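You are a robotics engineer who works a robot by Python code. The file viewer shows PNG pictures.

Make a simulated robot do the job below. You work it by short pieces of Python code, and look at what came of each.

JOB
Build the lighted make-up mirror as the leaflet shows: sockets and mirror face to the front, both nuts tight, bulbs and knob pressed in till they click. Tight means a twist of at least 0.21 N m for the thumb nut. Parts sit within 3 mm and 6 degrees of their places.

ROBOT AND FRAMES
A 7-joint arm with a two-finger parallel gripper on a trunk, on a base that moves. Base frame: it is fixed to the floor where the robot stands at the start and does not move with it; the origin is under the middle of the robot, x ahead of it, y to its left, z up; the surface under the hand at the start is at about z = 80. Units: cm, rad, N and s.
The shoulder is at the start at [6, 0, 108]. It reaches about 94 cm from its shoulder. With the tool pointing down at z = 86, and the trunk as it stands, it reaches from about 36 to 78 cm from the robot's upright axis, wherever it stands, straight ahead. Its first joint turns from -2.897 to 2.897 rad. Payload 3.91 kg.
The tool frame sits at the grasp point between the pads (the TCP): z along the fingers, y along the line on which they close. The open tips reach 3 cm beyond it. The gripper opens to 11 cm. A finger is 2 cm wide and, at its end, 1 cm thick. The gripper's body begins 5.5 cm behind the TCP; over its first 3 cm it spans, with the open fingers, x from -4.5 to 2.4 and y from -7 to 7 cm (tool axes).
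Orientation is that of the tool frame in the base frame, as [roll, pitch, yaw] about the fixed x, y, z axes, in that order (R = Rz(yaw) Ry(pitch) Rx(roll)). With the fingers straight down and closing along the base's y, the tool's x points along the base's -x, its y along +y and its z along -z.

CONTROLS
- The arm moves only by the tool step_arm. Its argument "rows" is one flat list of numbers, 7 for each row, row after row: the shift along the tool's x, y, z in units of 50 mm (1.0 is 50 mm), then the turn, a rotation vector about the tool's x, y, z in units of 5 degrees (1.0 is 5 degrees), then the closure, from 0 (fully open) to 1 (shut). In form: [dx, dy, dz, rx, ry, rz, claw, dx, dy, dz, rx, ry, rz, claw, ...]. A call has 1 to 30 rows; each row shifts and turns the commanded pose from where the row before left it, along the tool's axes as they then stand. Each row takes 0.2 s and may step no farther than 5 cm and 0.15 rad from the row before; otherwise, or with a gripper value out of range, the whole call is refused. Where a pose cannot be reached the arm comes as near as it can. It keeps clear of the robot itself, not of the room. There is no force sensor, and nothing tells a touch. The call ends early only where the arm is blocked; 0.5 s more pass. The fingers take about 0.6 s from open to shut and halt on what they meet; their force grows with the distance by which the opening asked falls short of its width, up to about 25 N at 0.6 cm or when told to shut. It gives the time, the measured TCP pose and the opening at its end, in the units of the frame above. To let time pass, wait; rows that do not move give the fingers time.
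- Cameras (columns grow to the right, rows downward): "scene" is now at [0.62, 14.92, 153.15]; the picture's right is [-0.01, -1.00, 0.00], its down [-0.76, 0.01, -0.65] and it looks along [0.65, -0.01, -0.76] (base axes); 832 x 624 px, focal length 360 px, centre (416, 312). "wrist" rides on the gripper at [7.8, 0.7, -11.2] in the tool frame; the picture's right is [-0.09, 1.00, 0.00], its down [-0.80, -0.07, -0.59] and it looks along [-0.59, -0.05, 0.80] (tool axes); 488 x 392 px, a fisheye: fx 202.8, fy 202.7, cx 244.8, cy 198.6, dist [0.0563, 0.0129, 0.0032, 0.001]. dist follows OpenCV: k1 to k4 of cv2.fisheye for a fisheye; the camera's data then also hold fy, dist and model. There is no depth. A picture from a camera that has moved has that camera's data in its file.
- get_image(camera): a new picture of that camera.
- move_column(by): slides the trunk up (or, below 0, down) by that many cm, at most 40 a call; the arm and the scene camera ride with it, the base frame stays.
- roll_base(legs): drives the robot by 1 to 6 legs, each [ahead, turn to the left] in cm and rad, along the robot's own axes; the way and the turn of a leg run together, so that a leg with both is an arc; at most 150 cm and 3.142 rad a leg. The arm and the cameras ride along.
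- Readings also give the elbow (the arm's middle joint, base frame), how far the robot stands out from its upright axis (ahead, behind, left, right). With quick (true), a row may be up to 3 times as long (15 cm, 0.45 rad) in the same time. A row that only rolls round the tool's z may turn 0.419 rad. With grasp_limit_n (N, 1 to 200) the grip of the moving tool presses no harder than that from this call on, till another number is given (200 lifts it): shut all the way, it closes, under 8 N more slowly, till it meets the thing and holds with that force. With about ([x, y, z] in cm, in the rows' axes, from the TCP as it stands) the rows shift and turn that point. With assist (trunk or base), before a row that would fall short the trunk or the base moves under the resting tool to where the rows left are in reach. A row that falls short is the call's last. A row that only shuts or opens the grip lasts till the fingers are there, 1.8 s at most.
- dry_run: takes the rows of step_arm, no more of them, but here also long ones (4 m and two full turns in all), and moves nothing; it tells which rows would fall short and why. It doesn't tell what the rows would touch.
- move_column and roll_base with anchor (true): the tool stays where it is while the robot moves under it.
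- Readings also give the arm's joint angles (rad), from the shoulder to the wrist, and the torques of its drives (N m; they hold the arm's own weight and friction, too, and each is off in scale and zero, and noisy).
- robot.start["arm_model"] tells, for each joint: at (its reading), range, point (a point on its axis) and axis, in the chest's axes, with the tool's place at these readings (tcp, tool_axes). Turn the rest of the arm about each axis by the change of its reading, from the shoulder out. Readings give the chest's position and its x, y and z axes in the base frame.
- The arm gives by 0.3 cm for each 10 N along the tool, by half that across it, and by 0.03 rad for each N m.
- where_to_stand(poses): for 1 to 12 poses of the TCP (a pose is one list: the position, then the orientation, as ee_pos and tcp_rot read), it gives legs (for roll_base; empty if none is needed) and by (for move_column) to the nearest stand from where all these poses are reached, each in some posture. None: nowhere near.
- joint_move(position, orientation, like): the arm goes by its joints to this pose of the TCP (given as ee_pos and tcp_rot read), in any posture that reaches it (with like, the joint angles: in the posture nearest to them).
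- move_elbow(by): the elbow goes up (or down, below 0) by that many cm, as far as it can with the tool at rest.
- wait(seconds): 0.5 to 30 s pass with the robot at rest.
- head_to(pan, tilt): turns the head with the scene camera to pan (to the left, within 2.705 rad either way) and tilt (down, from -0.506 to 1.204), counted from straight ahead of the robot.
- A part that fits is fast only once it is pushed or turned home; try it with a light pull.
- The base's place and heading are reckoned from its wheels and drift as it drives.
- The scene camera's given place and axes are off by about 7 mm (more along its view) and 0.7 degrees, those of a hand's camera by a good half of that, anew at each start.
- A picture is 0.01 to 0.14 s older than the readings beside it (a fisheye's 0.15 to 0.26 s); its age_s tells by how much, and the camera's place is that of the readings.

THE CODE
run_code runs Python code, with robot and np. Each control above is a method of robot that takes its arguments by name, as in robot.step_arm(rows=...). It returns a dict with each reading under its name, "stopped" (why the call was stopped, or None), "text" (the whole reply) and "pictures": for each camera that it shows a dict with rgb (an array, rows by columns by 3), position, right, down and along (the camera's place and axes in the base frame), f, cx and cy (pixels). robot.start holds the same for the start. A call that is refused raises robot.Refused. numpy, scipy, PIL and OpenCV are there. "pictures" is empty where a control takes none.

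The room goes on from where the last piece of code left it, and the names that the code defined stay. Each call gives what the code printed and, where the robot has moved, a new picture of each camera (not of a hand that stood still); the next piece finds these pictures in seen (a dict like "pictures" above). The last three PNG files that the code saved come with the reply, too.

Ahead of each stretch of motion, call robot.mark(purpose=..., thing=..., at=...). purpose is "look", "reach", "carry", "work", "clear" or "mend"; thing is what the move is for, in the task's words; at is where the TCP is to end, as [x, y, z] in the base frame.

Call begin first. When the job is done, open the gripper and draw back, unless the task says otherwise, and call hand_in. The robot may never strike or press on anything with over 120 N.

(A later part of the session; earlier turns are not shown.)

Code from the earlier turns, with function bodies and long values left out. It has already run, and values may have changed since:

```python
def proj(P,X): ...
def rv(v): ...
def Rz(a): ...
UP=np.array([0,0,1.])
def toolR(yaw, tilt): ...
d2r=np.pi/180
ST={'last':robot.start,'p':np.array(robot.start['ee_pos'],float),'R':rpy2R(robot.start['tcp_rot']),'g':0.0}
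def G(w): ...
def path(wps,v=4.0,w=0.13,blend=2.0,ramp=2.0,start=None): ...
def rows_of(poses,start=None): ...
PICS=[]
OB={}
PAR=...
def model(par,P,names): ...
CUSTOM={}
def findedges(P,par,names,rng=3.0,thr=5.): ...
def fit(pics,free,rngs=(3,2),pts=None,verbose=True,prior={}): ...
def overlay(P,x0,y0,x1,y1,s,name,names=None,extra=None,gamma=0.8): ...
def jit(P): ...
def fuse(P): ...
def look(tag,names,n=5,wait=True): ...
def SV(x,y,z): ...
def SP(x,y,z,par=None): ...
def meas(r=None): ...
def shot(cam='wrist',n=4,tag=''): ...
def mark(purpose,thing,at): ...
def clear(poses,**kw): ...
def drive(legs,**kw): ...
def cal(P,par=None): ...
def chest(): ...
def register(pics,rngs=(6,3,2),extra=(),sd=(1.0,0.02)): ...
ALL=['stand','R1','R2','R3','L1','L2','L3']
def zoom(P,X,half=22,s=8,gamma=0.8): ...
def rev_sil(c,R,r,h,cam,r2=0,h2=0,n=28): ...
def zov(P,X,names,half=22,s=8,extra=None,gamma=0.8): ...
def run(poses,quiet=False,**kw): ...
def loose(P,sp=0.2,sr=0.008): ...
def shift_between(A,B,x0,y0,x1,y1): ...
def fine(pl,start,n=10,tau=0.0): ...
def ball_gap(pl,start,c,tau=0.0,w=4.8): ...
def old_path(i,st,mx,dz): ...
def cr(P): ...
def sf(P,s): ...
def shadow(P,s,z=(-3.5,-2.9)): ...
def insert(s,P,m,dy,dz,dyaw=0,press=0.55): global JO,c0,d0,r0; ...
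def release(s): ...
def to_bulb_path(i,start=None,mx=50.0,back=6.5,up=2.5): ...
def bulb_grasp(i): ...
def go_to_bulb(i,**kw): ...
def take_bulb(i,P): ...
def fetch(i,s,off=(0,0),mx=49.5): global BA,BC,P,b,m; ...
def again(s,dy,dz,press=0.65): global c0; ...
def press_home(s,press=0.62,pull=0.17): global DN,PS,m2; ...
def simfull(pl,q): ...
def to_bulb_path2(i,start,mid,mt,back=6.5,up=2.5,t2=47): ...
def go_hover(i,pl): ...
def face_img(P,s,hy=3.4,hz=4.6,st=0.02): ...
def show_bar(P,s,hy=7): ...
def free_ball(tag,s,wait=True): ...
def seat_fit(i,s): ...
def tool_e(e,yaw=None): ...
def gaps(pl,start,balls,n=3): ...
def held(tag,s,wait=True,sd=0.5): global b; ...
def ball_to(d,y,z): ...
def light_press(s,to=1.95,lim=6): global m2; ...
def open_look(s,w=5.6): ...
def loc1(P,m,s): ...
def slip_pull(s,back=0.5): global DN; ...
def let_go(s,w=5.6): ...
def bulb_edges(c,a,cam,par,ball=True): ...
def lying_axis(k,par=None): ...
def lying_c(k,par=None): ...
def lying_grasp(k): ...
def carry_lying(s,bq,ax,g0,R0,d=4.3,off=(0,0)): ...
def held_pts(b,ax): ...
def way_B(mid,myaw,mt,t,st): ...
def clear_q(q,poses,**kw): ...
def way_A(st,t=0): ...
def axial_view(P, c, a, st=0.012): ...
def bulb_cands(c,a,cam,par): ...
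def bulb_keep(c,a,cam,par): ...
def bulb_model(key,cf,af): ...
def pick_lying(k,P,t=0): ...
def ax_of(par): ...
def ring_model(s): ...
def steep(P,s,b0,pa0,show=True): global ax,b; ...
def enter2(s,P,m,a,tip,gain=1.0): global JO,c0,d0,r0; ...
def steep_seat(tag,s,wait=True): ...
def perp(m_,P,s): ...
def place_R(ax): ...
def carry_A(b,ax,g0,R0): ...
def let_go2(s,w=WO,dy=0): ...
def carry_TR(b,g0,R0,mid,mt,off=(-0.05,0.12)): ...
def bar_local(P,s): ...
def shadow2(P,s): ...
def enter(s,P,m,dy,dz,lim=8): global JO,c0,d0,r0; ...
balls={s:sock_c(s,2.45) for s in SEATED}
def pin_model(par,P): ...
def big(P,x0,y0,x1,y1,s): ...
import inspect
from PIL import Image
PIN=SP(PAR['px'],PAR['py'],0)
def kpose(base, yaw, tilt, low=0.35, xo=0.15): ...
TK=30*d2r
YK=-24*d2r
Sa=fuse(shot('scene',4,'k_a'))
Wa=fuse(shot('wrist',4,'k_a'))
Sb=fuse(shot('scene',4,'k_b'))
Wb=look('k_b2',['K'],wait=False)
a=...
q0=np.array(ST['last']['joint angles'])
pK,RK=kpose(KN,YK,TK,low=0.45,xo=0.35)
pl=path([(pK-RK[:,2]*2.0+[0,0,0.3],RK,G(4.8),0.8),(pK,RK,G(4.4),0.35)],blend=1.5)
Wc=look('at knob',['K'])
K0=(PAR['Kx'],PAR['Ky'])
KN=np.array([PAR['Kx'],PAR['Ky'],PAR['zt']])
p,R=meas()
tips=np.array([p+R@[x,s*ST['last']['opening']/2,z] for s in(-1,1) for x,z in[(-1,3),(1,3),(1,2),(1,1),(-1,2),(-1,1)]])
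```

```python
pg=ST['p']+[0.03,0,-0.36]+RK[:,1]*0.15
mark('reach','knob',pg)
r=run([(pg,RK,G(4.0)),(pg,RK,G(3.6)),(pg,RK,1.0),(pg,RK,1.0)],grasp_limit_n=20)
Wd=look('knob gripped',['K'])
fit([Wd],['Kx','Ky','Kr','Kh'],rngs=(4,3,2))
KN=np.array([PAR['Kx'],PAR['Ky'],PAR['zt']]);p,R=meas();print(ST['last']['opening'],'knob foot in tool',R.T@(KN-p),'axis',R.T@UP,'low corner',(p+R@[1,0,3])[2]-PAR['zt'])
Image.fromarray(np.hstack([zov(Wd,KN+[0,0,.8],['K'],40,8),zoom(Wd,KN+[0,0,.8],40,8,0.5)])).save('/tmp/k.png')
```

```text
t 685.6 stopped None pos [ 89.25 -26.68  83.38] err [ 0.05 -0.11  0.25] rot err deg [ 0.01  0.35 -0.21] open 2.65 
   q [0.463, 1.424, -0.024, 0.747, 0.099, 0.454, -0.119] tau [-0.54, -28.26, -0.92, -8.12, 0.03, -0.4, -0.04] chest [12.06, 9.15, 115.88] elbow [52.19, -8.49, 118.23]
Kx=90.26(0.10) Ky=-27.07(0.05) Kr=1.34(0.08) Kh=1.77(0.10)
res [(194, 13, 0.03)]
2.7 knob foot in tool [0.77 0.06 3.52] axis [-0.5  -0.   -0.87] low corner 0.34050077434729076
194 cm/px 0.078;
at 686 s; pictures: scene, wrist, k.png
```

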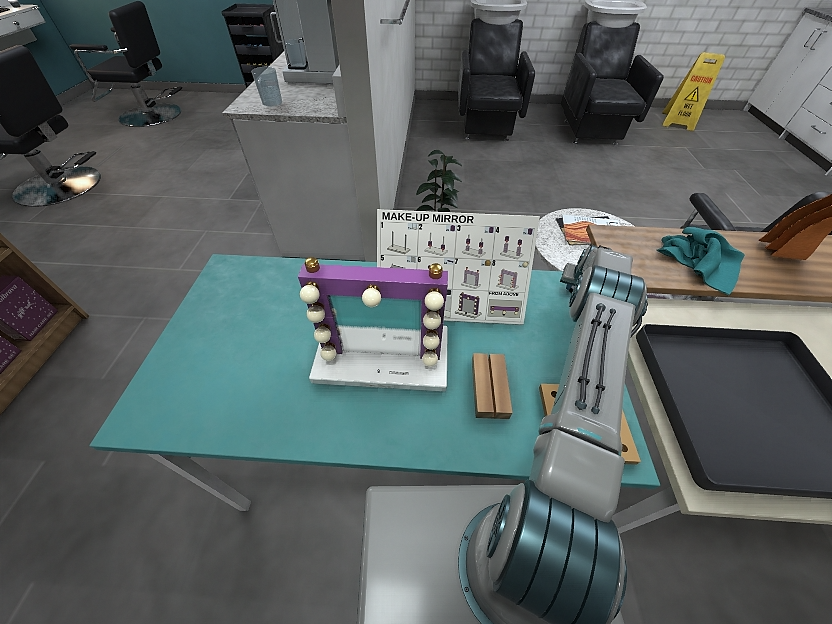

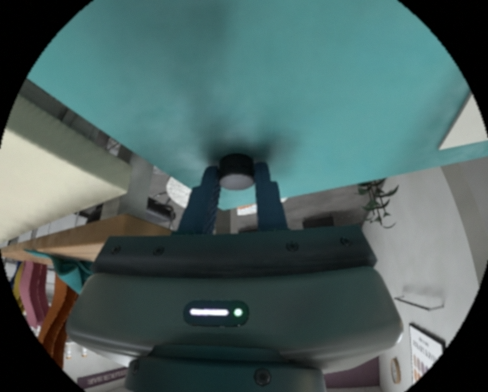

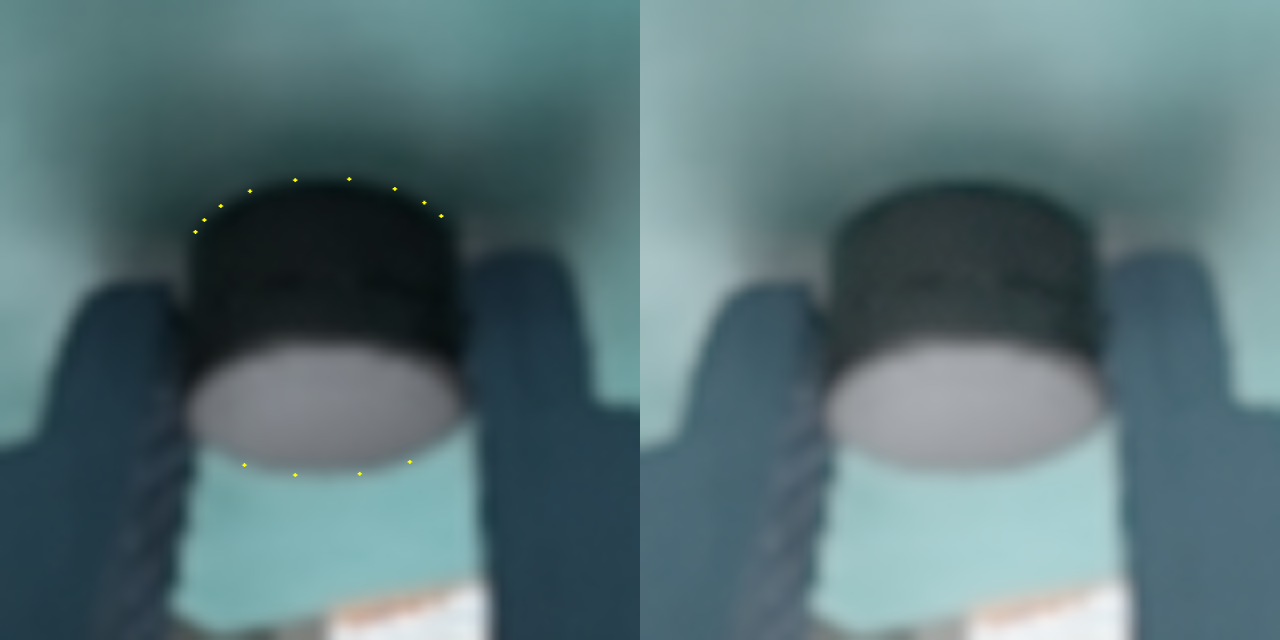

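```python
PAR['Kz']=0.
CUSTOM['K']=lambda par,P:rev_sil(np.array([par['Kx'],par['Ky'],par['zt']+par['Kz']]),np.eye(3),par['Kr'],par['Kh'],np.array(P['position']))
fit([Wb,Wc],['Kx','Ky','Kz','Kr','Kh']+jit(Wb)+jit(Wc),rngs=(3,2),prior={'Kz':(0,1.0)})
PAR['Kz']=0.
fit([Wb,Wc],['Kx','Ky','Kr','Kh']+jit(Wb)+jit(Wc),rngs=(3,2))
fit([Wd],['Kx','Ky'],rngs=(3,2))
KN=np.array([PAR['Kx'],PAR['Ky'],PAR['zt']])
pG,RG=Wd['p'].copy(),Wd['R'].copy()
kf=RG.T@(KN-pG);kax=RG.T@UP;print('foot',kf,'axis',kax,'from pose',pG,meas()[0])
HK=np.array([kf+h*kax+1.38*(np.cos(t)*np.array([0,1,0])+np.sin(t)*np.cross(kax,[0,1,0])) for h in(0,1.75) for t in np.linspace(0,6.28,16)])
def place(yaw,up,tilt=TK,pin=None):
    R=toolR(yaw,tilt);return (PIN if pin is None else pin)+[0,0,up]-R@kf,R
YP=8*d2r
pH,RP=place(YP,2.6);print(pH)
ch,hd=chest();q0=np.array(ST['last']['joint angles']);st=(ST['p'],ST['R'],1.0)
for tl,xx in[(30,53.5),(20,53),(12,52.3)]:
    wps=[(ST['p']+[-0.3,0,3.5],RK,1.0,0.6),(np.array([72,-14,91.]),toolR(-16*d2r,26*d2r),1.0),(np.array([xx+2,5,89.5]),toolR(-5*d2r,tl*d2r),1.0),(np.array([xx-0.5,16,89.5]),toolR(0,tl*d2r),1.0),(np.array([xx,27,89.5]),toolR(5*d2r,max(tl,22)*d2r),1.0,0.9),(pH-[2.5,0.3,-0.3],RP,1.0,0.7),(pH,RP,1.0,0.45)]
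    pl=path(wps)
    print(tl,len(pl),{k:v for k,v in gaps(pl,st,balls).items() if min(v)<4.5});print(simfull(pl,q0)[1:])
    clear(fine(pl,st,2),held=HK,wmin=2.7,skip=('knob','table'),top=6)
```

```text
Kx=89.95(0.22) Ky=-27.02(0.12) Kz=0.28(0.20) Kr=1.34(0.03) Kh=1.70(0.05)
res [(192, 34, 0.14), (193, 34, 0.16)]
Kx=90.25(0.05) Ky=-27.19(0.04) Kr=1.37(0.01) Kh=1.75(0.04)
res [(192, 34, 0.15), (193, 34, 0.17)]
Kx=90.29(0.03) Ky=-27.08(0.03)
res [(194, 13, 0.13)]
foot [0.74 0.03 3.54] axis [-0.5  -0.   -0.87] from pose [ 89.26 -26.64  83.39] [ 89.25 -26.68  83.38]
[58.76 31.5  88.96]
30 25 {'R3': (4.18, 9.0), 'R2': (3.75, 6.15), 'R1': (7.72, 3.6)}
(np.float64(0.03583775615774159), array([2.36, 0.64, 2.19, 0.  , 2.04, 1.27, 2.51]), np.float64(0.20809297416718486))
50 rows; nearest: 2.5 body-b_R2@42 | 2.6 held-base@49 | 2.9 fing-base@49 | 3.0 fing-b_R1@33 | 3.1 held-mstand@29 | 3.2 held-b_R1@35 ; arm (4.3, 'wrist', 'b_TM', 49)
   ik end [-0.28  0.8   0.36  2.26  0.84 -0.58 -0.53  0.  ] worst err 0.036 margin [2.36 0.64 2.16 0.   2.02 1.25 2.47] elbow [ 46.49  18.6  139.93]
20 25 {'R3': (4.18, 9.0), 'R2': (3.45, 6.47), 'R1': (7.72, 4.42)}
(np.float64(9.819662178709763e-05), array([2.35, 0.64, 2.41, 0.03, 2.18, 1.52, 2.73]), np.float64(0.21015622622047836))
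50 rows; nearest: 2.3 body-b_R2@42 | 2.6 held-base@49 | 2.8 held-mstand@30 | 2.9 fing-base@49 | 3.4 body-b_R3@44 | 3.4 fing-mstand@31 ; arm (4.3, 'wrist', 'b_TM', 49)
   ik end [-0.51  0.76  0.11  2.26  0.69 -0.46 -0.27  0.  ] worst err 0.0 margin [2.35 0.64 2.41 0.03 2.18 1.52 2.73] elbow [ 43.4   23.48 140.9 ]
12 25 {'R3': (3.72, 9.0), 'R2': (3.13, 6.92)}
(np.float64(9.723949655083738e-05), array([2.24, 0.64, 2.47, 0.08, 2.28, 1.55, 2.76]), np.float64(0.213233084388875))
50 rows; nearest: 2.3 body-b_R2@31 | 2.5 held-mstand@29 | 2.6 held-base@49 | 2.9 fing-base@49 | 3.0 body-b_R3@30 | 3.4 fing-mstand@29 ; arm (4.3, 'wrist', 'b_TM', 49)
   ik end [-0.62  0.76 -0.01  2.26  0.58 -0.41 -0.12  0.  ] worst err 0.0 margin [2.24 0.64 2.47 0.08 2.28 1.56 2.77] elbow [ 41.89  25.68 140.99]
at 686 s; pictures: none, as the robot has not moved
```

```python
pM=np.array([73,-14,91.5]);RM=toolR(-16*d2r,28*d2r)
pl=path([(ST['p']+[-0.3,0,3.5],RK,1.0,0.6),(pM,RM,1.0)])
clear(fine(pl,st,2),held=HK,wmin=2.7,skip=('knob','table'),top=5)
mark('carry','knob',pM)
r=run(pl,grasp_limit_n=20)
mark('carry','knob',pM-[9,0,0])
drive([[-9,0]])
OB.pop('knob',None)
Sc=fuse(shot('scene',4,'k_c'));Sc['names']=ALL;jit(Sc)
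register([Sc],rngs=(5,3,2));print(chest(),ST['p'],meas()[0])
We=look('knob carried',[],wait=False)
p,R=meas();PAR['hk']=0
X=rev_sil(We['p']+We['R']@kf,We['R']@np.array([np.cross([0,1,0],kax),[0,1,0],kax]).T,1.37,1.75,np.array(We['position']))[0]
Image.fromarray(np.hstack([zov(We,p+R@(kf+.8*kax),[],40,8,extra=X),zoom(We,p+R@(kf+.8*kax),40,8,0.5)])).save('/tmp/k.png')
```

```text
18 rows; nearest: 4.3 body-leaflet@11 | 5.5 body-wood@0 | 5.6 fing-leaflet@14 | 6.5 fing-wood@1 | 6.6 held-leaflet@14 ; arm (8.6, 'wrist', 'leaflet', 0)
   ik end [ 0.51  0.83  0.11  1.84  0.06 -0.01 -0.24  0.  ] worst err 0.0 margin [2.36 0.64 2.45 0.72 2.76 1.56 2.76] elbow [ 45.2   -5.43 138.93]
t 688.4 stopped None pos [ 73.04 -14.07  91.78] err [ 0.04 -0.07  0.28] rot err deg [ 0.18  0.17 -0.16] open 2.7 
   q [0.508, 0.824, 0.112, 1.841, 0.058, 0.002, -0.229] tau [-0.29, -21.35, 0.13, -5.62, 0.07, -0.44, 0.03] chest [12.07, 9.15, 115.88] elbow [44.55, -5.66, 138.97]
clock: 689.8
ee_pos: [63.42, -14.8, 91.74]
tcp_rot: [3.137, 0.485, 2.843]
opening: 2.7
joint angles: [0.508, 0.824, 0.112, 1.84, 0.058, 0.002, -0.229]
joint torques: [0.14, -21.59, 0.8, -4.95, -0.02, -0.62, -0.05]
elbow: [35.61, -5.94, 138.79]
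trunk travel left (down, up): [-60.5, 0.5]
robot x, y, heading: [2.84, 8.83, -0.022]
stands out: [63.5, 25.7, 25.8, 28.3]
chest position: [2.99, 9.23, 115.9]
chest axes: [[0.9999, -0.0169, 0.0003], [0.0169, 0.9999, 0.0], [-0.0003, 0.0, 1.0]]
head pan, tilt: [-0.01, 0.866]
t 690.3 stopped None pos [ 64.04 -14.23  91.8 ] err [ 0.11 -0.08  0.28] rot err deg [ 0.19  0.17 -0.17] open 2.7 
   q [0.508, 0.824, 0.112, 1.84, 0.058, 0.002, -0.229] tau [-0.37, -21.76, 0.18, -5.34, 0.06, -0.43, -0.04] chest [3.04, 9.23, 115.9] elbow [35.52, -5.73, 138.92]
Traceback (most recent call last):
  File "code27", line 18, in stand
    return (*place(E,c,R),B)
             ~~~~~^^^^^^^
  File "code225", line 12, in place
    R=toolR(yaw,tilt);return (PIN if pin is None else pin)+[0,0,up]-R@kf,R
  File "code5", line 33, in toolR
    h=hv(yaw); z=-UP*np.cos(tilt)+h*np.sin(tilt); x=-h*np.cos(tilt)-UP*np.sin(tilt)
  File "code5", line 29, in hv
    def hv(a): return np.array([np.cos(a),np.sin(a),0.])
                                ~~~~~~^^^
ValueError: setting an array element with a sequence. The requested array has an inhomogeneous shape after 2 dimensions. The detected shape was (8, 2) + inhomogeneous part.
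at 690 s; pictures: scene, wrist
```

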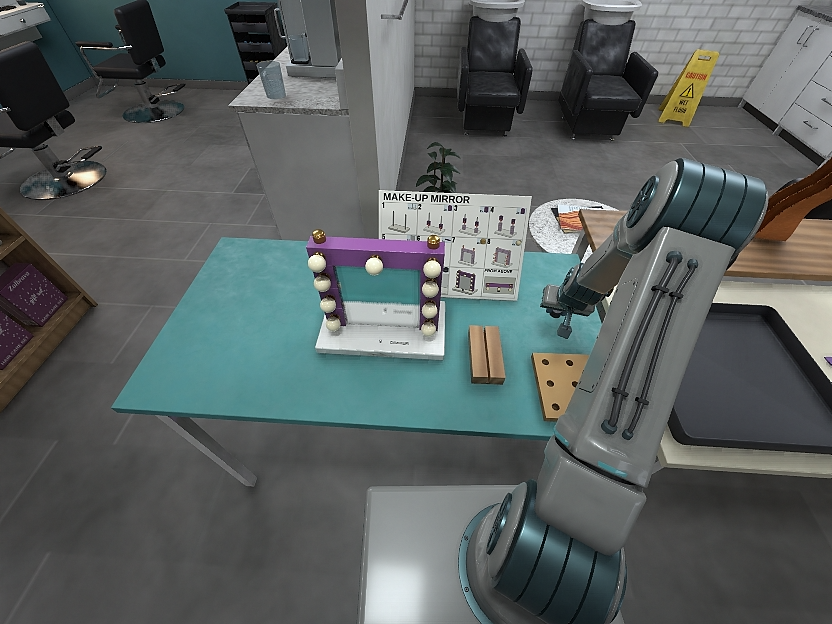

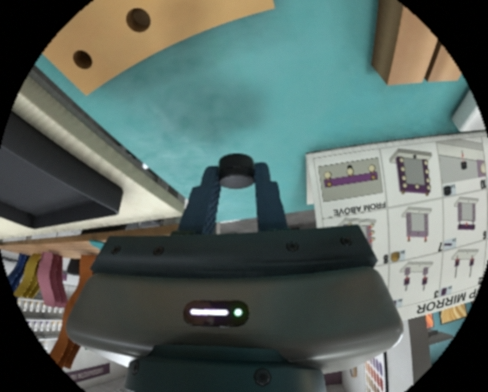

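```python
import linecache,re
kplace=place
hits=[]
for i in range(0,230):
    L=linecache.getlines('code%d'%i)
    for j,l in enumerate(L):
        if re.match(r'\s*(def place\(|place\s*=)',l): hits.append((i,j));print(i,''.join(L[j:j+4]))
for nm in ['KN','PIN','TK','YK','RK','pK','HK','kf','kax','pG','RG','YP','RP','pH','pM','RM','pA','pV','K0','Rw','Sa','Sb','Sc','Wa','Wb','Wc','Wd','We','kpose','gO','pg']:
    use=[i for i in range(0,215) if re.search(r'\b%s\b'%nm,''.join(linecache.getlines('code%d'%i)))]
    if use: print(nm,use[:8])
```

```text
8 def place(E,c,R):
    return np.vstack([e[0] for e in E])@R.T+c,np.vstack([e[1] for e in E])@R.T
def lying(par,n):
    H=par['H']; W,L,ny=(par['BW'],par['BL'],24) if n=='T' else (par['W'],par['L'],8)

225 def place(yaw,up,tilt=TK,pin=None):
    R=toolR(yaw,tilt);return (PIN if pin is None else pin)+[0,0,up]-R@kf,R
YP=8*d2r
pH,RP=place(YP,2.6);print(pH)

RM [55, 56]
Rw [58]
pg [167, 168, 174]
at 690 s; pictures: none, as the robot has not moved
```

```python
def place(E,c,R):
    return np.vstack([e[0] for e in E])@R.T+c,np.vstack([e[1] for e in E])@R.T
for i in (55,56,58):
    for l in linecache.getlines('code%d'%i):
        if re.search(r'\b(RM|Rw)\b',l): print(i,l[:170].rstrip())
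Sc['float']=False;PAR.update(fx=0.,fy=0.,fa=0.,fz=0.)
register([Sc],rngs=(5,3,2));print(chest(),ST['p'],meas()[0])
We=look('knob carried',[],wait=False)
RKN=np.array([np.cross([0,1,0],kax),[0,1,0],kax]).T
X=rev_sil(We['p']+We['R']@kf,We['R']@RKN,1.37,1.75,np.array(cal(We)['position']))[0]
p,R=meas()
Image.fromarray(np.hstack([zov(We,p+R@(kf+.8*kax),[],36,8,extra=X),zoom(We,p+R@(kf+.8*kax),36,8,0.5),zoom(Wd,KN+[0,0,.8],36,8,0.5)])).save('/tmp/k.png')
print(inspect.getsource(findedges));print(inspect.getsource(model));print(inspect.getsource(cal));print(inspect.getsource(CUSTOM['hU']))
```

```text
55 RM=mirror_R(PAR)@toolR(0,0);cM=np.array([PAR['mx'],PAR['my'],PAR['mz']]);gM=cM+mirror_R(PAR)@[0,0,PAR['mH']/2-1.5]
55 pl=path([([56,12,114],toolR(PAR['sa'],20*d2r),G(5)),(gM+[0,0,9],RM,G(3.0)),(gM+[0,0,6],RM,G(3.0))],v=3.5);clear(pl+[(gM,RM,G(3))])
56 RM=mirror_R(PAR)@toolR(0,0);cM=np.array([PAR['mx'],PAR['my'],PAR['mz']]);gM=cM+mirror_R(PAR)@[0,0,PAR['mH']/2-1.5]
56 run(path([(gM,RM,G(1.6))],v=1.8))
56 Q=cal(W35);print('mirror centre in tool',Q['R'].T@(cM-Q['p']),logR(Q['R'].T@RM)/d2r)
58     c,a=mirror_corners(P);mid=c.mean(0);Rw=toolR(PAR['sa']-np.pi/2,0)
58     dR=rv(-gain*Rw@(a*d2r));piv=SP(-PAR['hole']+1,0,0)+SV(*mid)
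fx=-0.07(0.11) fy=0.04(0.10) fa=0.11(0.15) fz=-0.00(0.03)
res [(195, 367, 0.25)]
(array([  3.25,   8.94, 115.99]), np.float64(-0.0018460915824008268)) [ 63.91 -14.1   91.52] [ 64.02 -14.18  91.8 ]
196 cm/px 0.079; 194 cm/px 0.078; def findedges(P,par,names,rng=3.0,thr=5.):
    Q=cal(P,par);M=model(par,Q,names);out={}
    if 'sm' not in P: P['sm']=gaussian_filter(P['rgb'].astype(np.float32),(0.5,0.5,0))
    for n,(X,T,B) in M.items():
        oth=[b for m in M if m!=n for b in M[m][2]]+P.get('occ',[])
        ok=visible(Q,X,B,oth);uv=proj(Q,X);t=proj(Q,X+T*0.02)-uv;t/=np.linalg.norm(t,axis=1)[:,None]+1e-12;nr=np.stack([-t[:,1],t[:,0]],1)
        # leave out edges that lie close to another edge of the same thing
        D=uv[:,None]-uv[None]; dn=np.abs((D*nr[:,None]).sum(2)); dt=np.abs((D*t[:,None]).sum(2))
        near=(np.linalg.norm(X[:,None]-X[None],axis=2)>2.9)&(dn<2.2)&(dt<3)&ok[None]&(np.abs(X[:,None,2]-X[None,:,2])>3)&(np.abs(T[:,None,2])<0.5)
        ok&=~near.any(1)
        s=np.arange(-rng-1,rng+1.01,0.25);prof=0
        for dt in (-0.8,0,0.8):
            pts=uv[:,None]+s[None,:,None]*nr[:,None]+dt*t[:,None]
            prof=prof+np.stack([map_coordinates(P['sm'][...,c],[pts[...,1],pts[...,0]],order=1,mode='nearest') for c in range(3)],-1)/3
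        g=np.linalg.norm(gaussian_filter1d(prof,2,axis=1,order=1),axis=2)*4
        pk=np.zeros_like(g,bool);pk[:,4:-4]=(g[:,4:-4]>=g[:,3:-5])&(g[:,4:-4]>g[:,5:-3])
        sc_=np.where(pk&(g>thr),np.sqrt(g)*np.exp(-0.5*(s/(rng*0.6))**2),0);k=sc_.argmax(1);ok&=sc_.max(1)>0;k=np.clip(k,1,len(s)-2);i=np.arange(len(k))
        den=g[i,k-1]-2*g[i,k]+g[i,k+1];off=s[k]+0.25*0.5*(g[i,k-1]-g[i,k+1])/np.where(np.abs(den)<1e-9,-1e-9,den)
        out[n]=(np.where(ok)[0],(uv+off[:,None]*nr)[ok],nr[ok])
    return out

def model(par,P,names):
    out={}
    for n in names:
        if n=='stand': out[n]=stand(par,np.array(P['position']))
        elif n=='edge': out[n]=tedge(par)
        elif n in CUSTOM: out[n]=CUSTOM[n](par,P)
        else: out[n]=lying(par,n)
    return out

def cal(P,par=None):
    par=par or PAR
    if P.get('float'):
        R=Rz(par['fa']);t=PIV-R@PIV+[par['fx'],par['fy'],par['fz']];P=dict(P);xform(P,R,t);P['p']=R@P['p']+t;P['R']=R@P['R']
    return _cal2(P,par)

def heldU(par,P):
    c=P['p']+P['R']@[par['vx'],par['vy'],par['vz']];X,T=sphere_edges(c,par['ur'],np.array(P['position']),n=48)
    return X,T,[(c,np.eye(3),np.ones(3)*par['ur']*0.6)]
at 690 s; pictures: k.png
```

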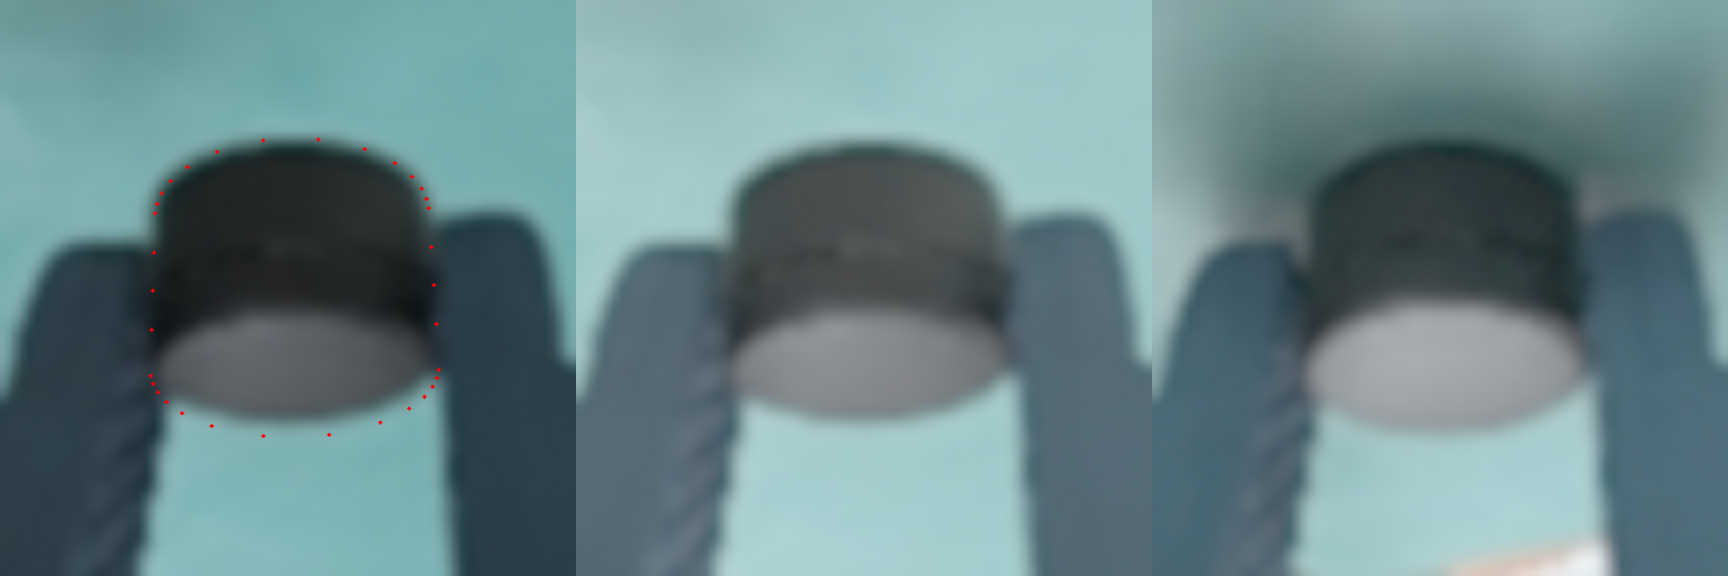

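```python
def knob_edges(c,R,r,h,cam,hide=False,tb=1.25,tt=1.05):
    cl=R.T@(cam-c);d=np.array([cl[0],cl[1],0.]);D=np.linalg.norm(d);d/=D;u=np.cross(UP,d);X=[];T=[]
    def arc(ts,z):
        for t in ts: X.append(r*(d*np.cos(t)+u*np.sin(t))+[0,0,z]);T.append(-d*np.sin(t)+u*np.cos(t))
    arc(np.linspace(-tb,tb,13),0);arc(np.linspace(-tt,tt,11),h);arc(np.pi+np.linspace(-0.85,0.85,9),h)
    k=r/D
    for s in(-1,1):
        for z in((0.1,0.2) if hide else (0.2,0.4,0.6,0.8)): X.append(s*u*r*np.sqrt(1-k*k)+d*r*k+[0,0,z*h]);T.append(UP)
    return np.array(X)@R.T+c,np.array(T)@R.T,[]
CUSTOM['K']=lambda par,P:knob_edges(np.array([par['Kx'],par['Ky'],par['zt']+par['Kz']]),np.eye(3),par['Kr'],par['Kh'],np.array(P['position']))
def kin(par): return np.array([par['kfx'],par['kfy'],par['kfz']]),rv(np.array([0,par['kry'],0]))@RKN@rv(np.array([par['krx'],0,0]))
def heldK(par,P):
    f,Rk=kin(par);return knob_edges(P['p']+P['R']@f,P['R']@Rk,par['Kr'],par['Kh'],np.array(P['position']),hide=True)
CUSTOM['hK']=heldK
print(RKN,np.linalg.det(RKN))
PAR.update(Kz=0.,Kx=90.25,Ky=-27.19)
fit([Wb,Wc],['Kx','Ky','Kr','Kh']+jit(Wb)+jit(Wc),rngs=(3,2,2))
fit([Wb,Wc],['Kx','Ky','Kz','Kr','Kh']+jit(Wb)+jit(Wc),rngs=(2,2),prior={'Kz':(0,0.3)})
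ims=[zov(Wc,KN+[0,0,.8],['K'],30,8)]
for W in (Wd,We):
    W['names']=['hK'];W['occ_']=W.get('occ');W['occ']=[]
    PAR.update(kfx=kf[0],kfy=kf[1],kfz=kf[2],kry=0.,krx=0.)
    fit([W],['kfx','kfy','kfz','kry','krx'],rngs=(3,2,2),prior={'kfz':(kf[2],0.15),'kfx':(kf[0],0.15)})
    ims.append(zov(W,W['p']+W['R']@(kf+.8*kax),['hK'],30,8))
Image.fromarray(np.hstack(ims)).save('/tmp/k.png')
```

```text
[[-0.87  0.   -0.5 ]
 [ 0.    1.   -0.  ]
 [ 0.5   0.   -0.87]] 0.9999989161770201
Kx=90.23(0.05) Ky=-27.17(0.04) Kr=1.34(0.02) Kh=1.81(0.02)
res [(192, 41, 0.12), (193, 41, 0.27)]
Kx=90.01(0.19) Ky=-27.05(0.11) Kz=0.20(0.17) Kr=1.32(0.02) Kh=1.78(0.04)
res [(192, 41, 0.15), (193, 41, 0.29)]
kfx=0.83(0.05) kfy=0.03(0.04) kfz=3.44(0.08) kry=1.01(0.67) krx=-0.25(1.17)
res [(194, 30, 0.11)]
kfx=0.86(0.05) kfy=0.00(0.04) kfz=3.55(0.09) kry=5.31(0.64) krx=-0.17(1.10)
res [(196, 31, 0.05)]
at 690 s; pictures: k.png
```

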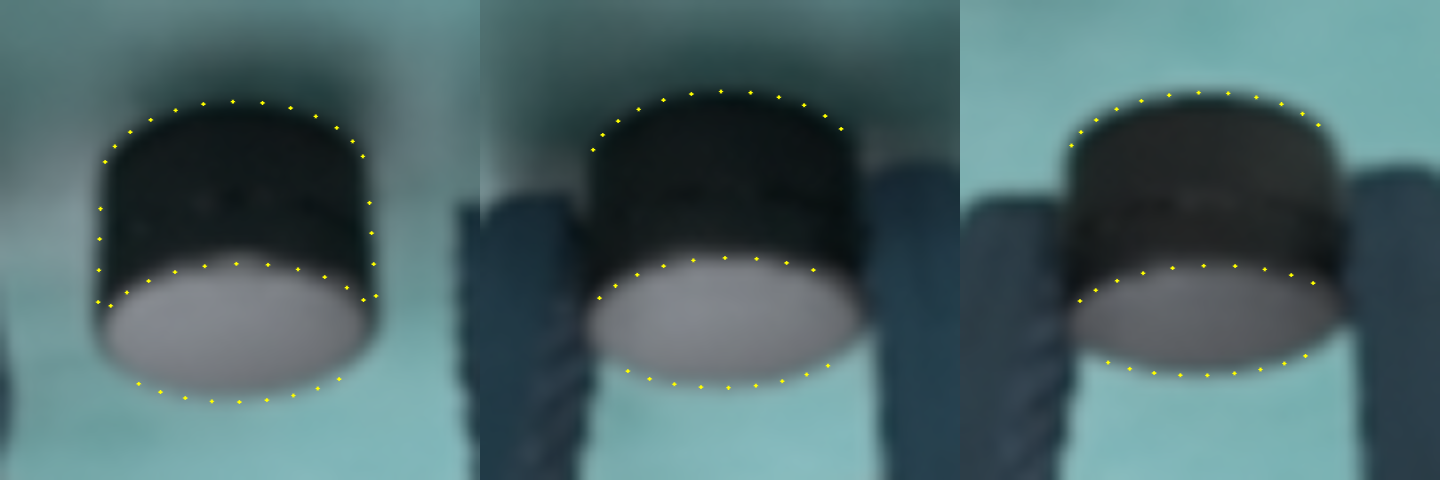

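```python
PAR.update(Kz=0.,Kr=1.35,Kh=1.78)
for W in (Wb,Wc,Wd):
    f0=W['R'].T@(np.array([90.25,-27.15,PAR['zt']])-W['p'])
    nm=W['names'];W['names']=['hK'];oc=W.get('occ');W['occ']=[]
    PAR.update(kfx=f0[0],kfy=f0[1],kfz=f0[2],kry=0.,krx=0.)
    fit([W],['kfx','kfy','kfz','kry','krx','Kh','Kr'],rngs=(3,2,2),prior={'kfz':(f0[2],0.05),'Kh':(1.78,0.2)});print('   expected',f0, 'true axis tilt',np.arcsin((W['R'].T@UP)[0])/d2r-np.arcsin(kax[0])/d2r)
    W['names']=nm
W=We;PAR.update(kfx=kf[0],kfy=kf[1],kfz=kf[2],kry=0.,krx=0.)
fit([W],['kfx','kfy','kfz','kry','krx','Kh','Kr'],rngs=(3,2,2),prior={'kfz':(kf[2],0.05),'Kh':(1.78,0.2)})
# brightness profiles along the knob's centre line
for W in (Wc,Wd,We):
    Q=cal(W);c=W['p']+W['R']@(kf+.8*kax) if W is not Wc else np.array([90.25,-27.15,PAR['zt']+.8]);u,v=proj(Q,c)[0]
    col=W['rgb'][int(v)-24:int(v)+25,int(round(u))-2:int(round(u))+3].mean(1)
    print(W['id'],int(v)-24,'R',np.round(col[:,0]).astype(int).tolist());print('        G',np.round(col[:,1]).astype(int).tolist())
```

```text
kfx=0.82(0.04) kfy=-0.07(0.03) kfz=12.27(0.05) kry=0.88(1.52) krx=0.13(1.56) Kh=1.79(0.06) Kr=1.34(0.03)
res [(192, 37, 0.11)]
   expected [ 0.76 -0.01 12.27] true axis tilt -0.20794215354006695
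kfx=0.90(0.03) kfy=0.17(0.02) kfz=3.91(0.05) kry=1.58(0.83) krx=0.35(0.96) Kh=1.81(0.03) Kr=1.36(0.02)
res [(193, 37, 0.13)]
   expected [0.91 0.18 3.91] true axis tilt -0.03225418835592819
kfx=0.80(0.04) kfy=0.02(0.03) kfz=3.54(0.05) kry=0.80(1.15) krx=0.00(1.08) Kh=1.82(0.04) Kr=1.32(0.04)
res [(194, 30, 0.06)]
   expected [ 0.75 -0.05  3.54] true axis tilt 0.0
kfx=0.87(0.04) kfy=0.01(0.04) kfz=3.54(0.05) kry=5.49(1.06) krx=0.23(1.10) Kh=1.78(0.03) Kr=1.32(0.04)
res [(196, 30, 0.06)]
193 143 R [45, 40, 34, 29, 26, 22, 16, 7, 5, 7, 8, 8, 8, 9, 9, 9, 9, 9, 9, 9, 10, 10, 11, 12, 16, 36, 60, 78, 94, 105, 108, 109, 110, 109, 108, 106, 104, 102, 100, 98, 95, 91, 87, 91, 99, 103, 102, 102, 103]
        G [69, 62, 56, 50, 46, 41, 31, 18, 12, 12, 13, 13, 13, 14, 14, 14, 14, 14, 13, 14, 15, 16, 17, 17, 21, 40, 63, 81, 98, 109, 113, 113, 114, 114, 112, 110, 108, 106, 103, 101, 99, 97, 100, 116, 137, 150, 154, 156, 157]
194 147 R [35, 31, 28, 26, 25, 22, 13, 4, 6, 7, 8, 8, 8, 9, 9, 9, 10, 11, 10, 9, 10, 11, 12, 13, 15, 22, 38, 68, 96, 106, 107, 107, 109, 110, 108, 107, 105, 103, 101, 98, 95, 90, 90, 99, 107, 109, 109, 108, 109]
        G [61, 56, 52, 49, 47, 41, 26, 12, 11, 12, 12, 13, 13, 14, 14, 14, 14, 15, 15, 15, 15, 16, 17, 18, 20, 26, 42, 72, 99, 110, 111, 111, 113, 114, 113, 111, 109, 107, 105, 102, 100, 98, 108, 131, 151, 161, 164, 165, 166]
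196 147 R [92, 94, 96, 100, 106, 100, 63, 23, 15, 20, 21, 22, 22, 22, 22, 22, 21, 22, 24, 27, 25, 22, 21, 21, 21, 22, 27, 38, 54, 69, 75, 75, 73, 74, 74, 72, 71, 71, 70, 67, 62, 74, 98, 107, 106, 104, 105, 106, 107]
        G [153, 154, 156, 159, 162, 148, 97, 43, 24, 25, 25, 25, 25, 25, 25, 25, 24, 25, 27, 29, 27, 24, 22, 22, 22, 23, 28, 40, 57, 72, 78, 78, 77, 77, 77, 76, 74, 73, 72, 71, 73, 98, 137, 158, 163, 163, 163, 164, 165]
at 690 s; pictures: none, as the robot has not moved
```

```python
PAR.update(Kr=1.345,Kh=1.80)
kf=np.array([0.85,0.01,3.54]);TP=34.4*d2r
pH,RP=kplace(PAR['sa'],2.2,TP);print(pH)
ch,hd=chest();q0=np.array(ST['last']['joint angles']);st=(ST['p'],ST['R'],1.0)
wps=[(np.array([53.5,1,92.]),toolR(-12*d2r,26*d2r),1.0),(np.array([50.5,15,91.5]),toolR(PAR['sa'],25*d2r),1.0),(np.array([51.5,29,90.5]),toolR(PAR['sa'],30*d2r),1.0),(pH+SV(-2.5,0,0.4),RP,1.0,0.75),(pH,RP,1.0,0.4)]
pl=path(wps)
g_=gaps(pl,st,balls);print(len(pl),{k:v for k,v in g_.items() if min(v)<6});qs,e,mg,stp=simfull(pl,q0);print(e,mg,stp)
clear(fine(pl,st,2,tau=0.27),held=HK,wmin=2.7,top=7)
r=robot.dry_run(rows=[float(x) for x in rows_of(pl).ravel()]);print(r['text'])
if min(min(v) for v in g_.values())>3.2 and mg.min()>0.12 and 'every row' in r['text']:
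    mark('carry','knob',pH)
    r=run(pl,grasp_limit_n=20)
    Wf=look('over pin',['hK','pin'])
    Image.fromarray(np.hstack([zov(Wf,PIN+[0,0,3.2],['hK','pin'],50,7),zoom(Wf,PIN+[0,0,3.2],50,7,0.7)])).save('/tmp/k.png')
```

```text
[58.58 31.77 88.52]
18 {'R3': (5.98, 9.0), 'L2': (4.51, 9.0), 'L3': (5.99, 9.0), 'R2': (4.49, 7.52)}
6.857788929813833e-05 [2.17 1.19 2.42 0.18 1.92 1.64 2.72] 0.13011450957630555
36 rows; nearest: 2.2 held-base@35 | 2.6 fing-base@35 | 3.7 body-b_R2@35 | 3.8 body-b_L2@35 | 4.1 held-mirror@35 | 4.3 fing-mirror@35 | 4.7 body-b_L3@35 ; arm (6.3, 'wrist', 'b_TM', 35)
   ik end [-0.68  0.86 -0.14  2.01  0.94 -0.33 -0.29  0.  ] worst err 0.0 margin [2.18 1.2  2.43 0.18 1.92 1.64 2.71] elbow [ 33.91  28.17 137.9 ]
every row is in reach
t 694.4 stopped None pos [58.83 31.72 88.83] err [ 0.24 -0.06  0.31] rot err deg [ 0.4  -0.13 -0.34] open 2.7 
   q [-0.677, 0.859, -0.143, 1.998, 0.941, -0.318, -0.284] tau [-0.12, -20.93, -1.92, -3.77, 0.0, -0.62, 0.0] chest [3.02, 9.27, 115.89] elbow [34.42, 27.82, 137.96]
197 cm/px 0.078;
at 695 s; pictures: scene, wrist, k.png
```

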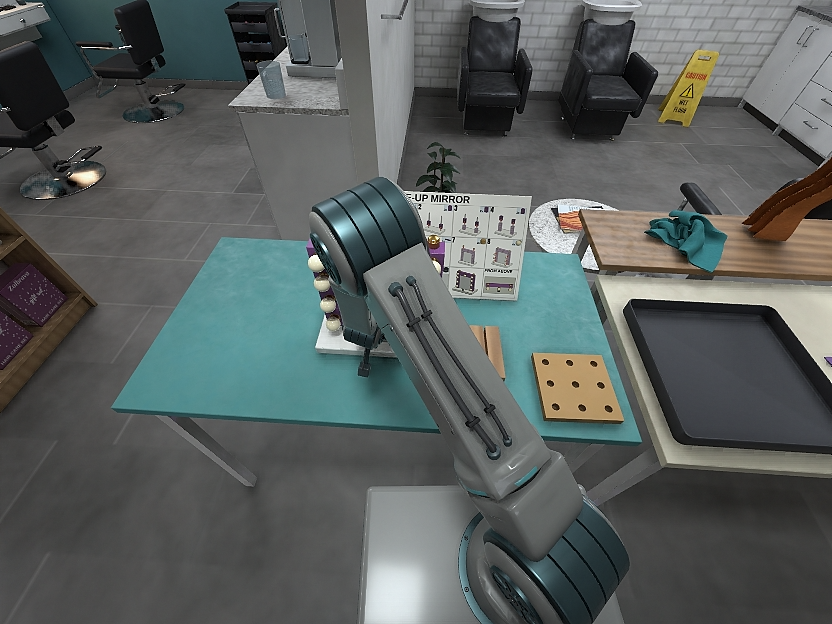

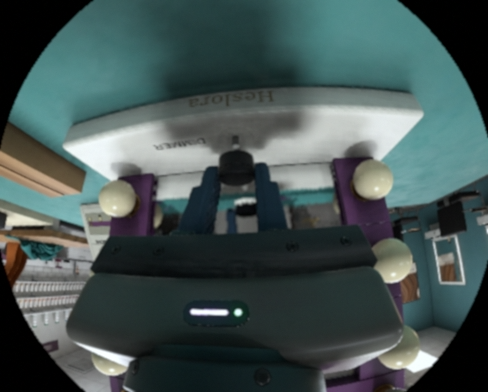

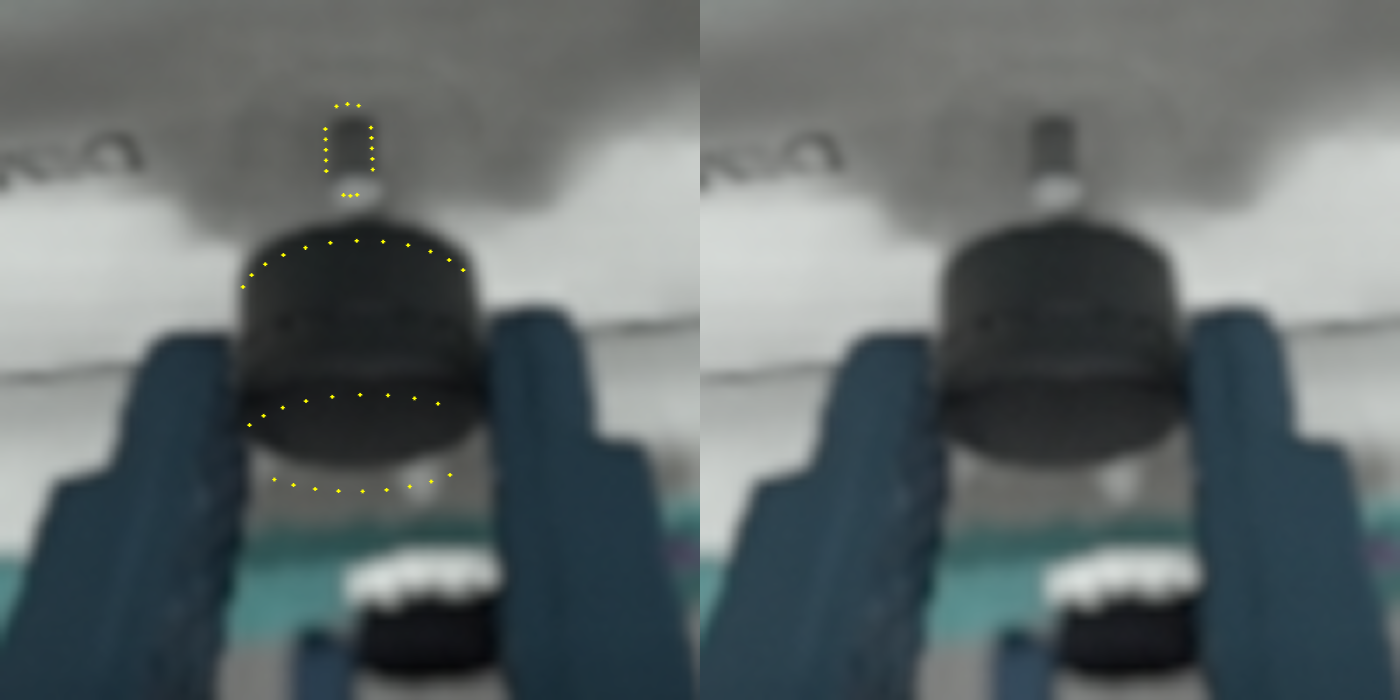

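```python
Wf['occ_']=Wf.get('occ');occ0=Wf.get('occ')
Wf['names']=['hK'];Wf['occ']=[]
PAR.update(kfx=1.05,kfy=0.0,kfz=3.65,kry=0.09,krx=0.)
fit([Wf],['kfx','kfy','kfz','kry','krx'],rngs=(3,2,2),prior={'kfz':(3.68,0.1)})
im1=zov(Wf,PIN+[0,0,3.2],['hK'],30,10,gamma=0.5)
# camera pose from the frame
Wf['names']=ALL;Wf['occ']=occ0
fit([Wf],jit(Wf),rngs=(4,3,2),verbose=2,prior=loose(Wf,0.2,0.006))
overlay(Wf,40,70,460,300,3,'/tmp/o.png',names=ALL+['pin'])
Image.fromarray(np.hstack([im1,zoom(Wf,PIN+[0,0,3.2],30,10,0.4)])).save('/tmp/k.png')
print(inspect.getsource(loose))
```

```text
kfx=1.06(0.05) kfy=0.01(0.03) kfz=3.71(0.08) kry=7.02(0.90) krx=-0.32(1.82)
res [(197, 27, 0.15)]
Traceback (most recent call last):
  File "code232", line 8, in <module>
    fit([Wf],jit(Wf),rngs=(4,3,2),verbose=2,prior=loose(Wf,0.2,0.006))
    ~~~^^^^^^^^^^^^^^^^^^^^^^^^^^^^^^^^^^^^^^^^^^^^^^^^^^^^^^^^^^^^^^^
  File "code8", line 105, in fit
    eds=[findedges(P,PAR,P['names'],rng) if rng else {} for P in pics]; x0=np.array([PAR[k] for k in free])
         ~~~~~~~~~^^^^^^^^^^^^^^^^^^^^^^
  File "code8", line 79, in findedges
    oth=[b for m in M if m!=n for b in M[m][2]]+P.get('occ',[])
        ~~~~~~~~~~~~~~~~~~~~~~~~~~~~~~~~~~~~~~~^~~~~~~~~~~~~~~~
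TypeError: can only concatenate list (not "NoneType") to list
at 695 s; pictures: none, as the robot has not moved
```

```python
Wf['occ']=[]
fit([Wf],jit(Wf),rngs=(4,3,2),verbose=2,prior=loose(Wf,0.2,0.006))
overlay(Wf,40,70,460,300,3,'/tmp/o.png',names=ALL+['pin'])
Image.fromarray(np.hstack([im1,zoom(Wf,PIN+[0,0,3.2],30,10,0.4)])).save('/tmp/k.png')
print([(P['id'],P.get('tag')) for P in (PICS.values() if isinstance(PICS,dict) else PICS) if 'pin' in (P.get('names') or [])])
```

```text
j197x=-0.01(0.03) j197y=-0.00(0.09) j197z=-0.02(0.05) j197rx=0.04(0.09) j197ry=0.32(0.15) j197rz=-0.20(0.19)
res [(197, 92, 0.24)]
197 cm/px 0.078; def loose(P,sp=0.2,sr=0.008): return {k:(0,sr if k[-2]=='r' else sp) for k in jit(P)}

[]
at 695 s; pictures: o.png, k.png
```

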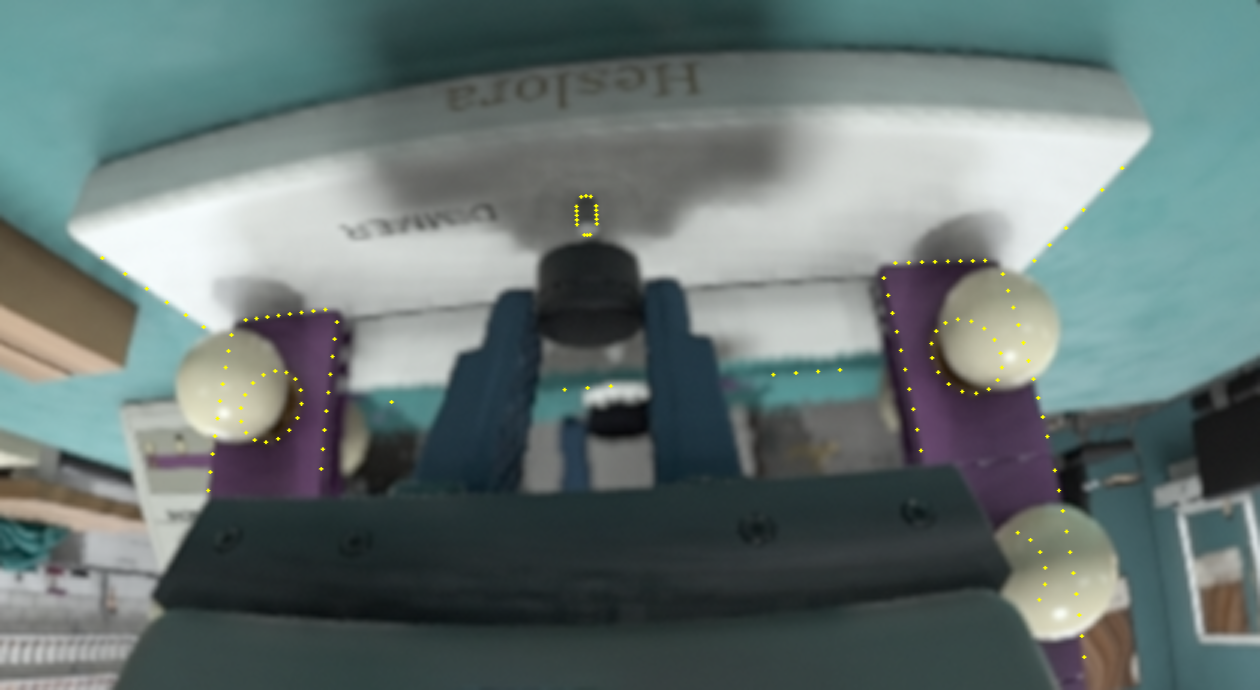

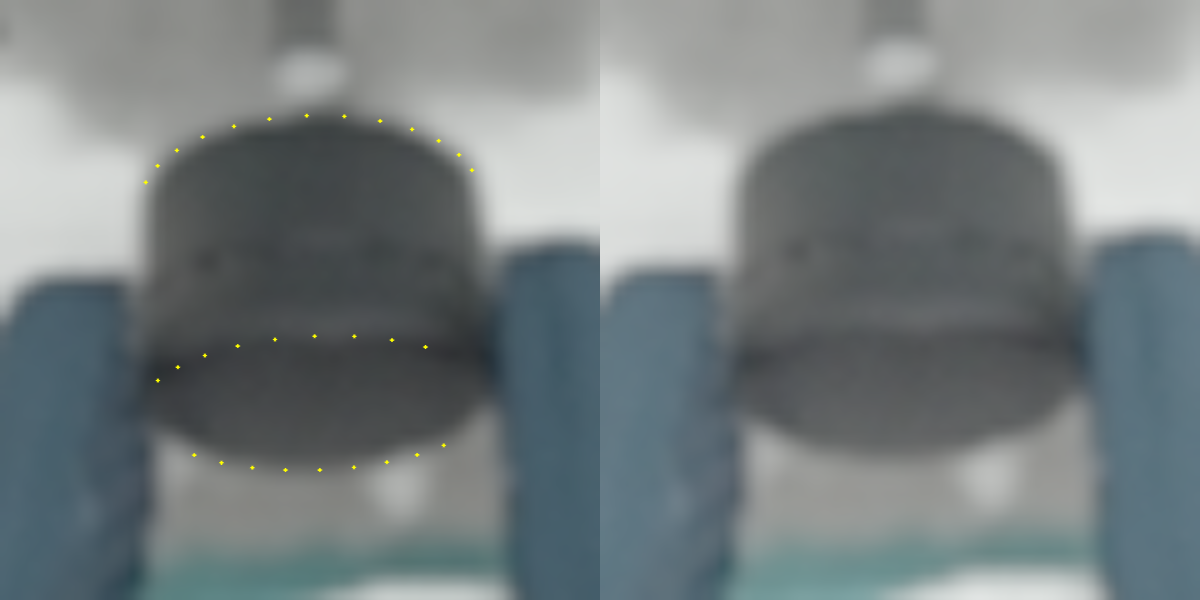

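```python
Rs_=Rz(PAR['sa']);O_=SP(0,0,0)
def toS(X): return (np.array(X)-O_)@Rs_
def refl(X,xm=-1.9):
    S=toS(X).copy();S[...,0]=2*xm-S[...,0];return S@Rs_.T+O_
Wf['names']=['pin']
pp0={k:PAR[k] for k in('px','py','pr','ph')}
fit([Wf],['px','py','pr','ph'],rngs=(2,2))
Q=cal(Wf);f,Rk=kin(PAR);F=Q['p']+Q['R']@f;A=Q['R']@Rk
print('knob foot in stand',toS(F),'axis',Rs_.T@A[:,2],'pin',PAR['px'],PAR['py'],'was',pp0,'cam',toS(Q['position']))
ring=lambda c,Rr,r,z,n=32:np.array([c+Rr@[r*np.cos(t),r*np.sin(t),z] for t in np.arange(n)*2*np.pi/n])
pc=SP(PAR['px'],PAR['py'],0)
tips=np.array([Q['p']+Q['R']@[x,s*y,3] for s in(-1,1) for x in(-1,1) for y in(1.35,2.35)])
ex=np.vstack([refl(ring(F,A,1.345,0)),refl(ring(F,A,1.345,1.8)),refl(ring(pc,np.eye(3),0.27,PAR['ph'],8)),refl(ring(pc,np.eye(3),0.27,0,8)),refl(tips)])
a=overlay(Wf,215,178,271,226,14,None,names=[],extra=ex,gamma=0.6);b=overlay(Wf,215,178,271,226,14,None,names=[],gamma=0.6)
Image.fromarray(np.hstack([a,b])).save('/tmp/k.png')
a=overlay(Wf,220,125,252,157,20,None,names=['pin'],extra=ring(pc,np.eye(3),PAR['pr'],PAR['ph'],12),gamma=1.0);b=overlay(Wf,220,125,252,157,20,None,names=[],gamma=1.0)
Image.fromarray(np.hstack([a,b])).save('/tmp/p.png')
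```

```text
px=-7.21(0.06) py=-0.01(0.02) pr=0.28(0.02) ph=1.12(0.06)
res [(197, 15, 0.06)]
knob foot in stand [-7.24 -0.01  2.17] axis [ 0.04 -0.    1.  ] pin -7.206134957591728 -0.0121362917861688 was {'px': -7.246646453537954, 'py': -0.001409141374040739, 'pr': 0.27544614253671845, 'ph': 1.0334104726961935} cam [-21.24   1.38  10.53]
at 695 s; pictures: k.png, p.png
```

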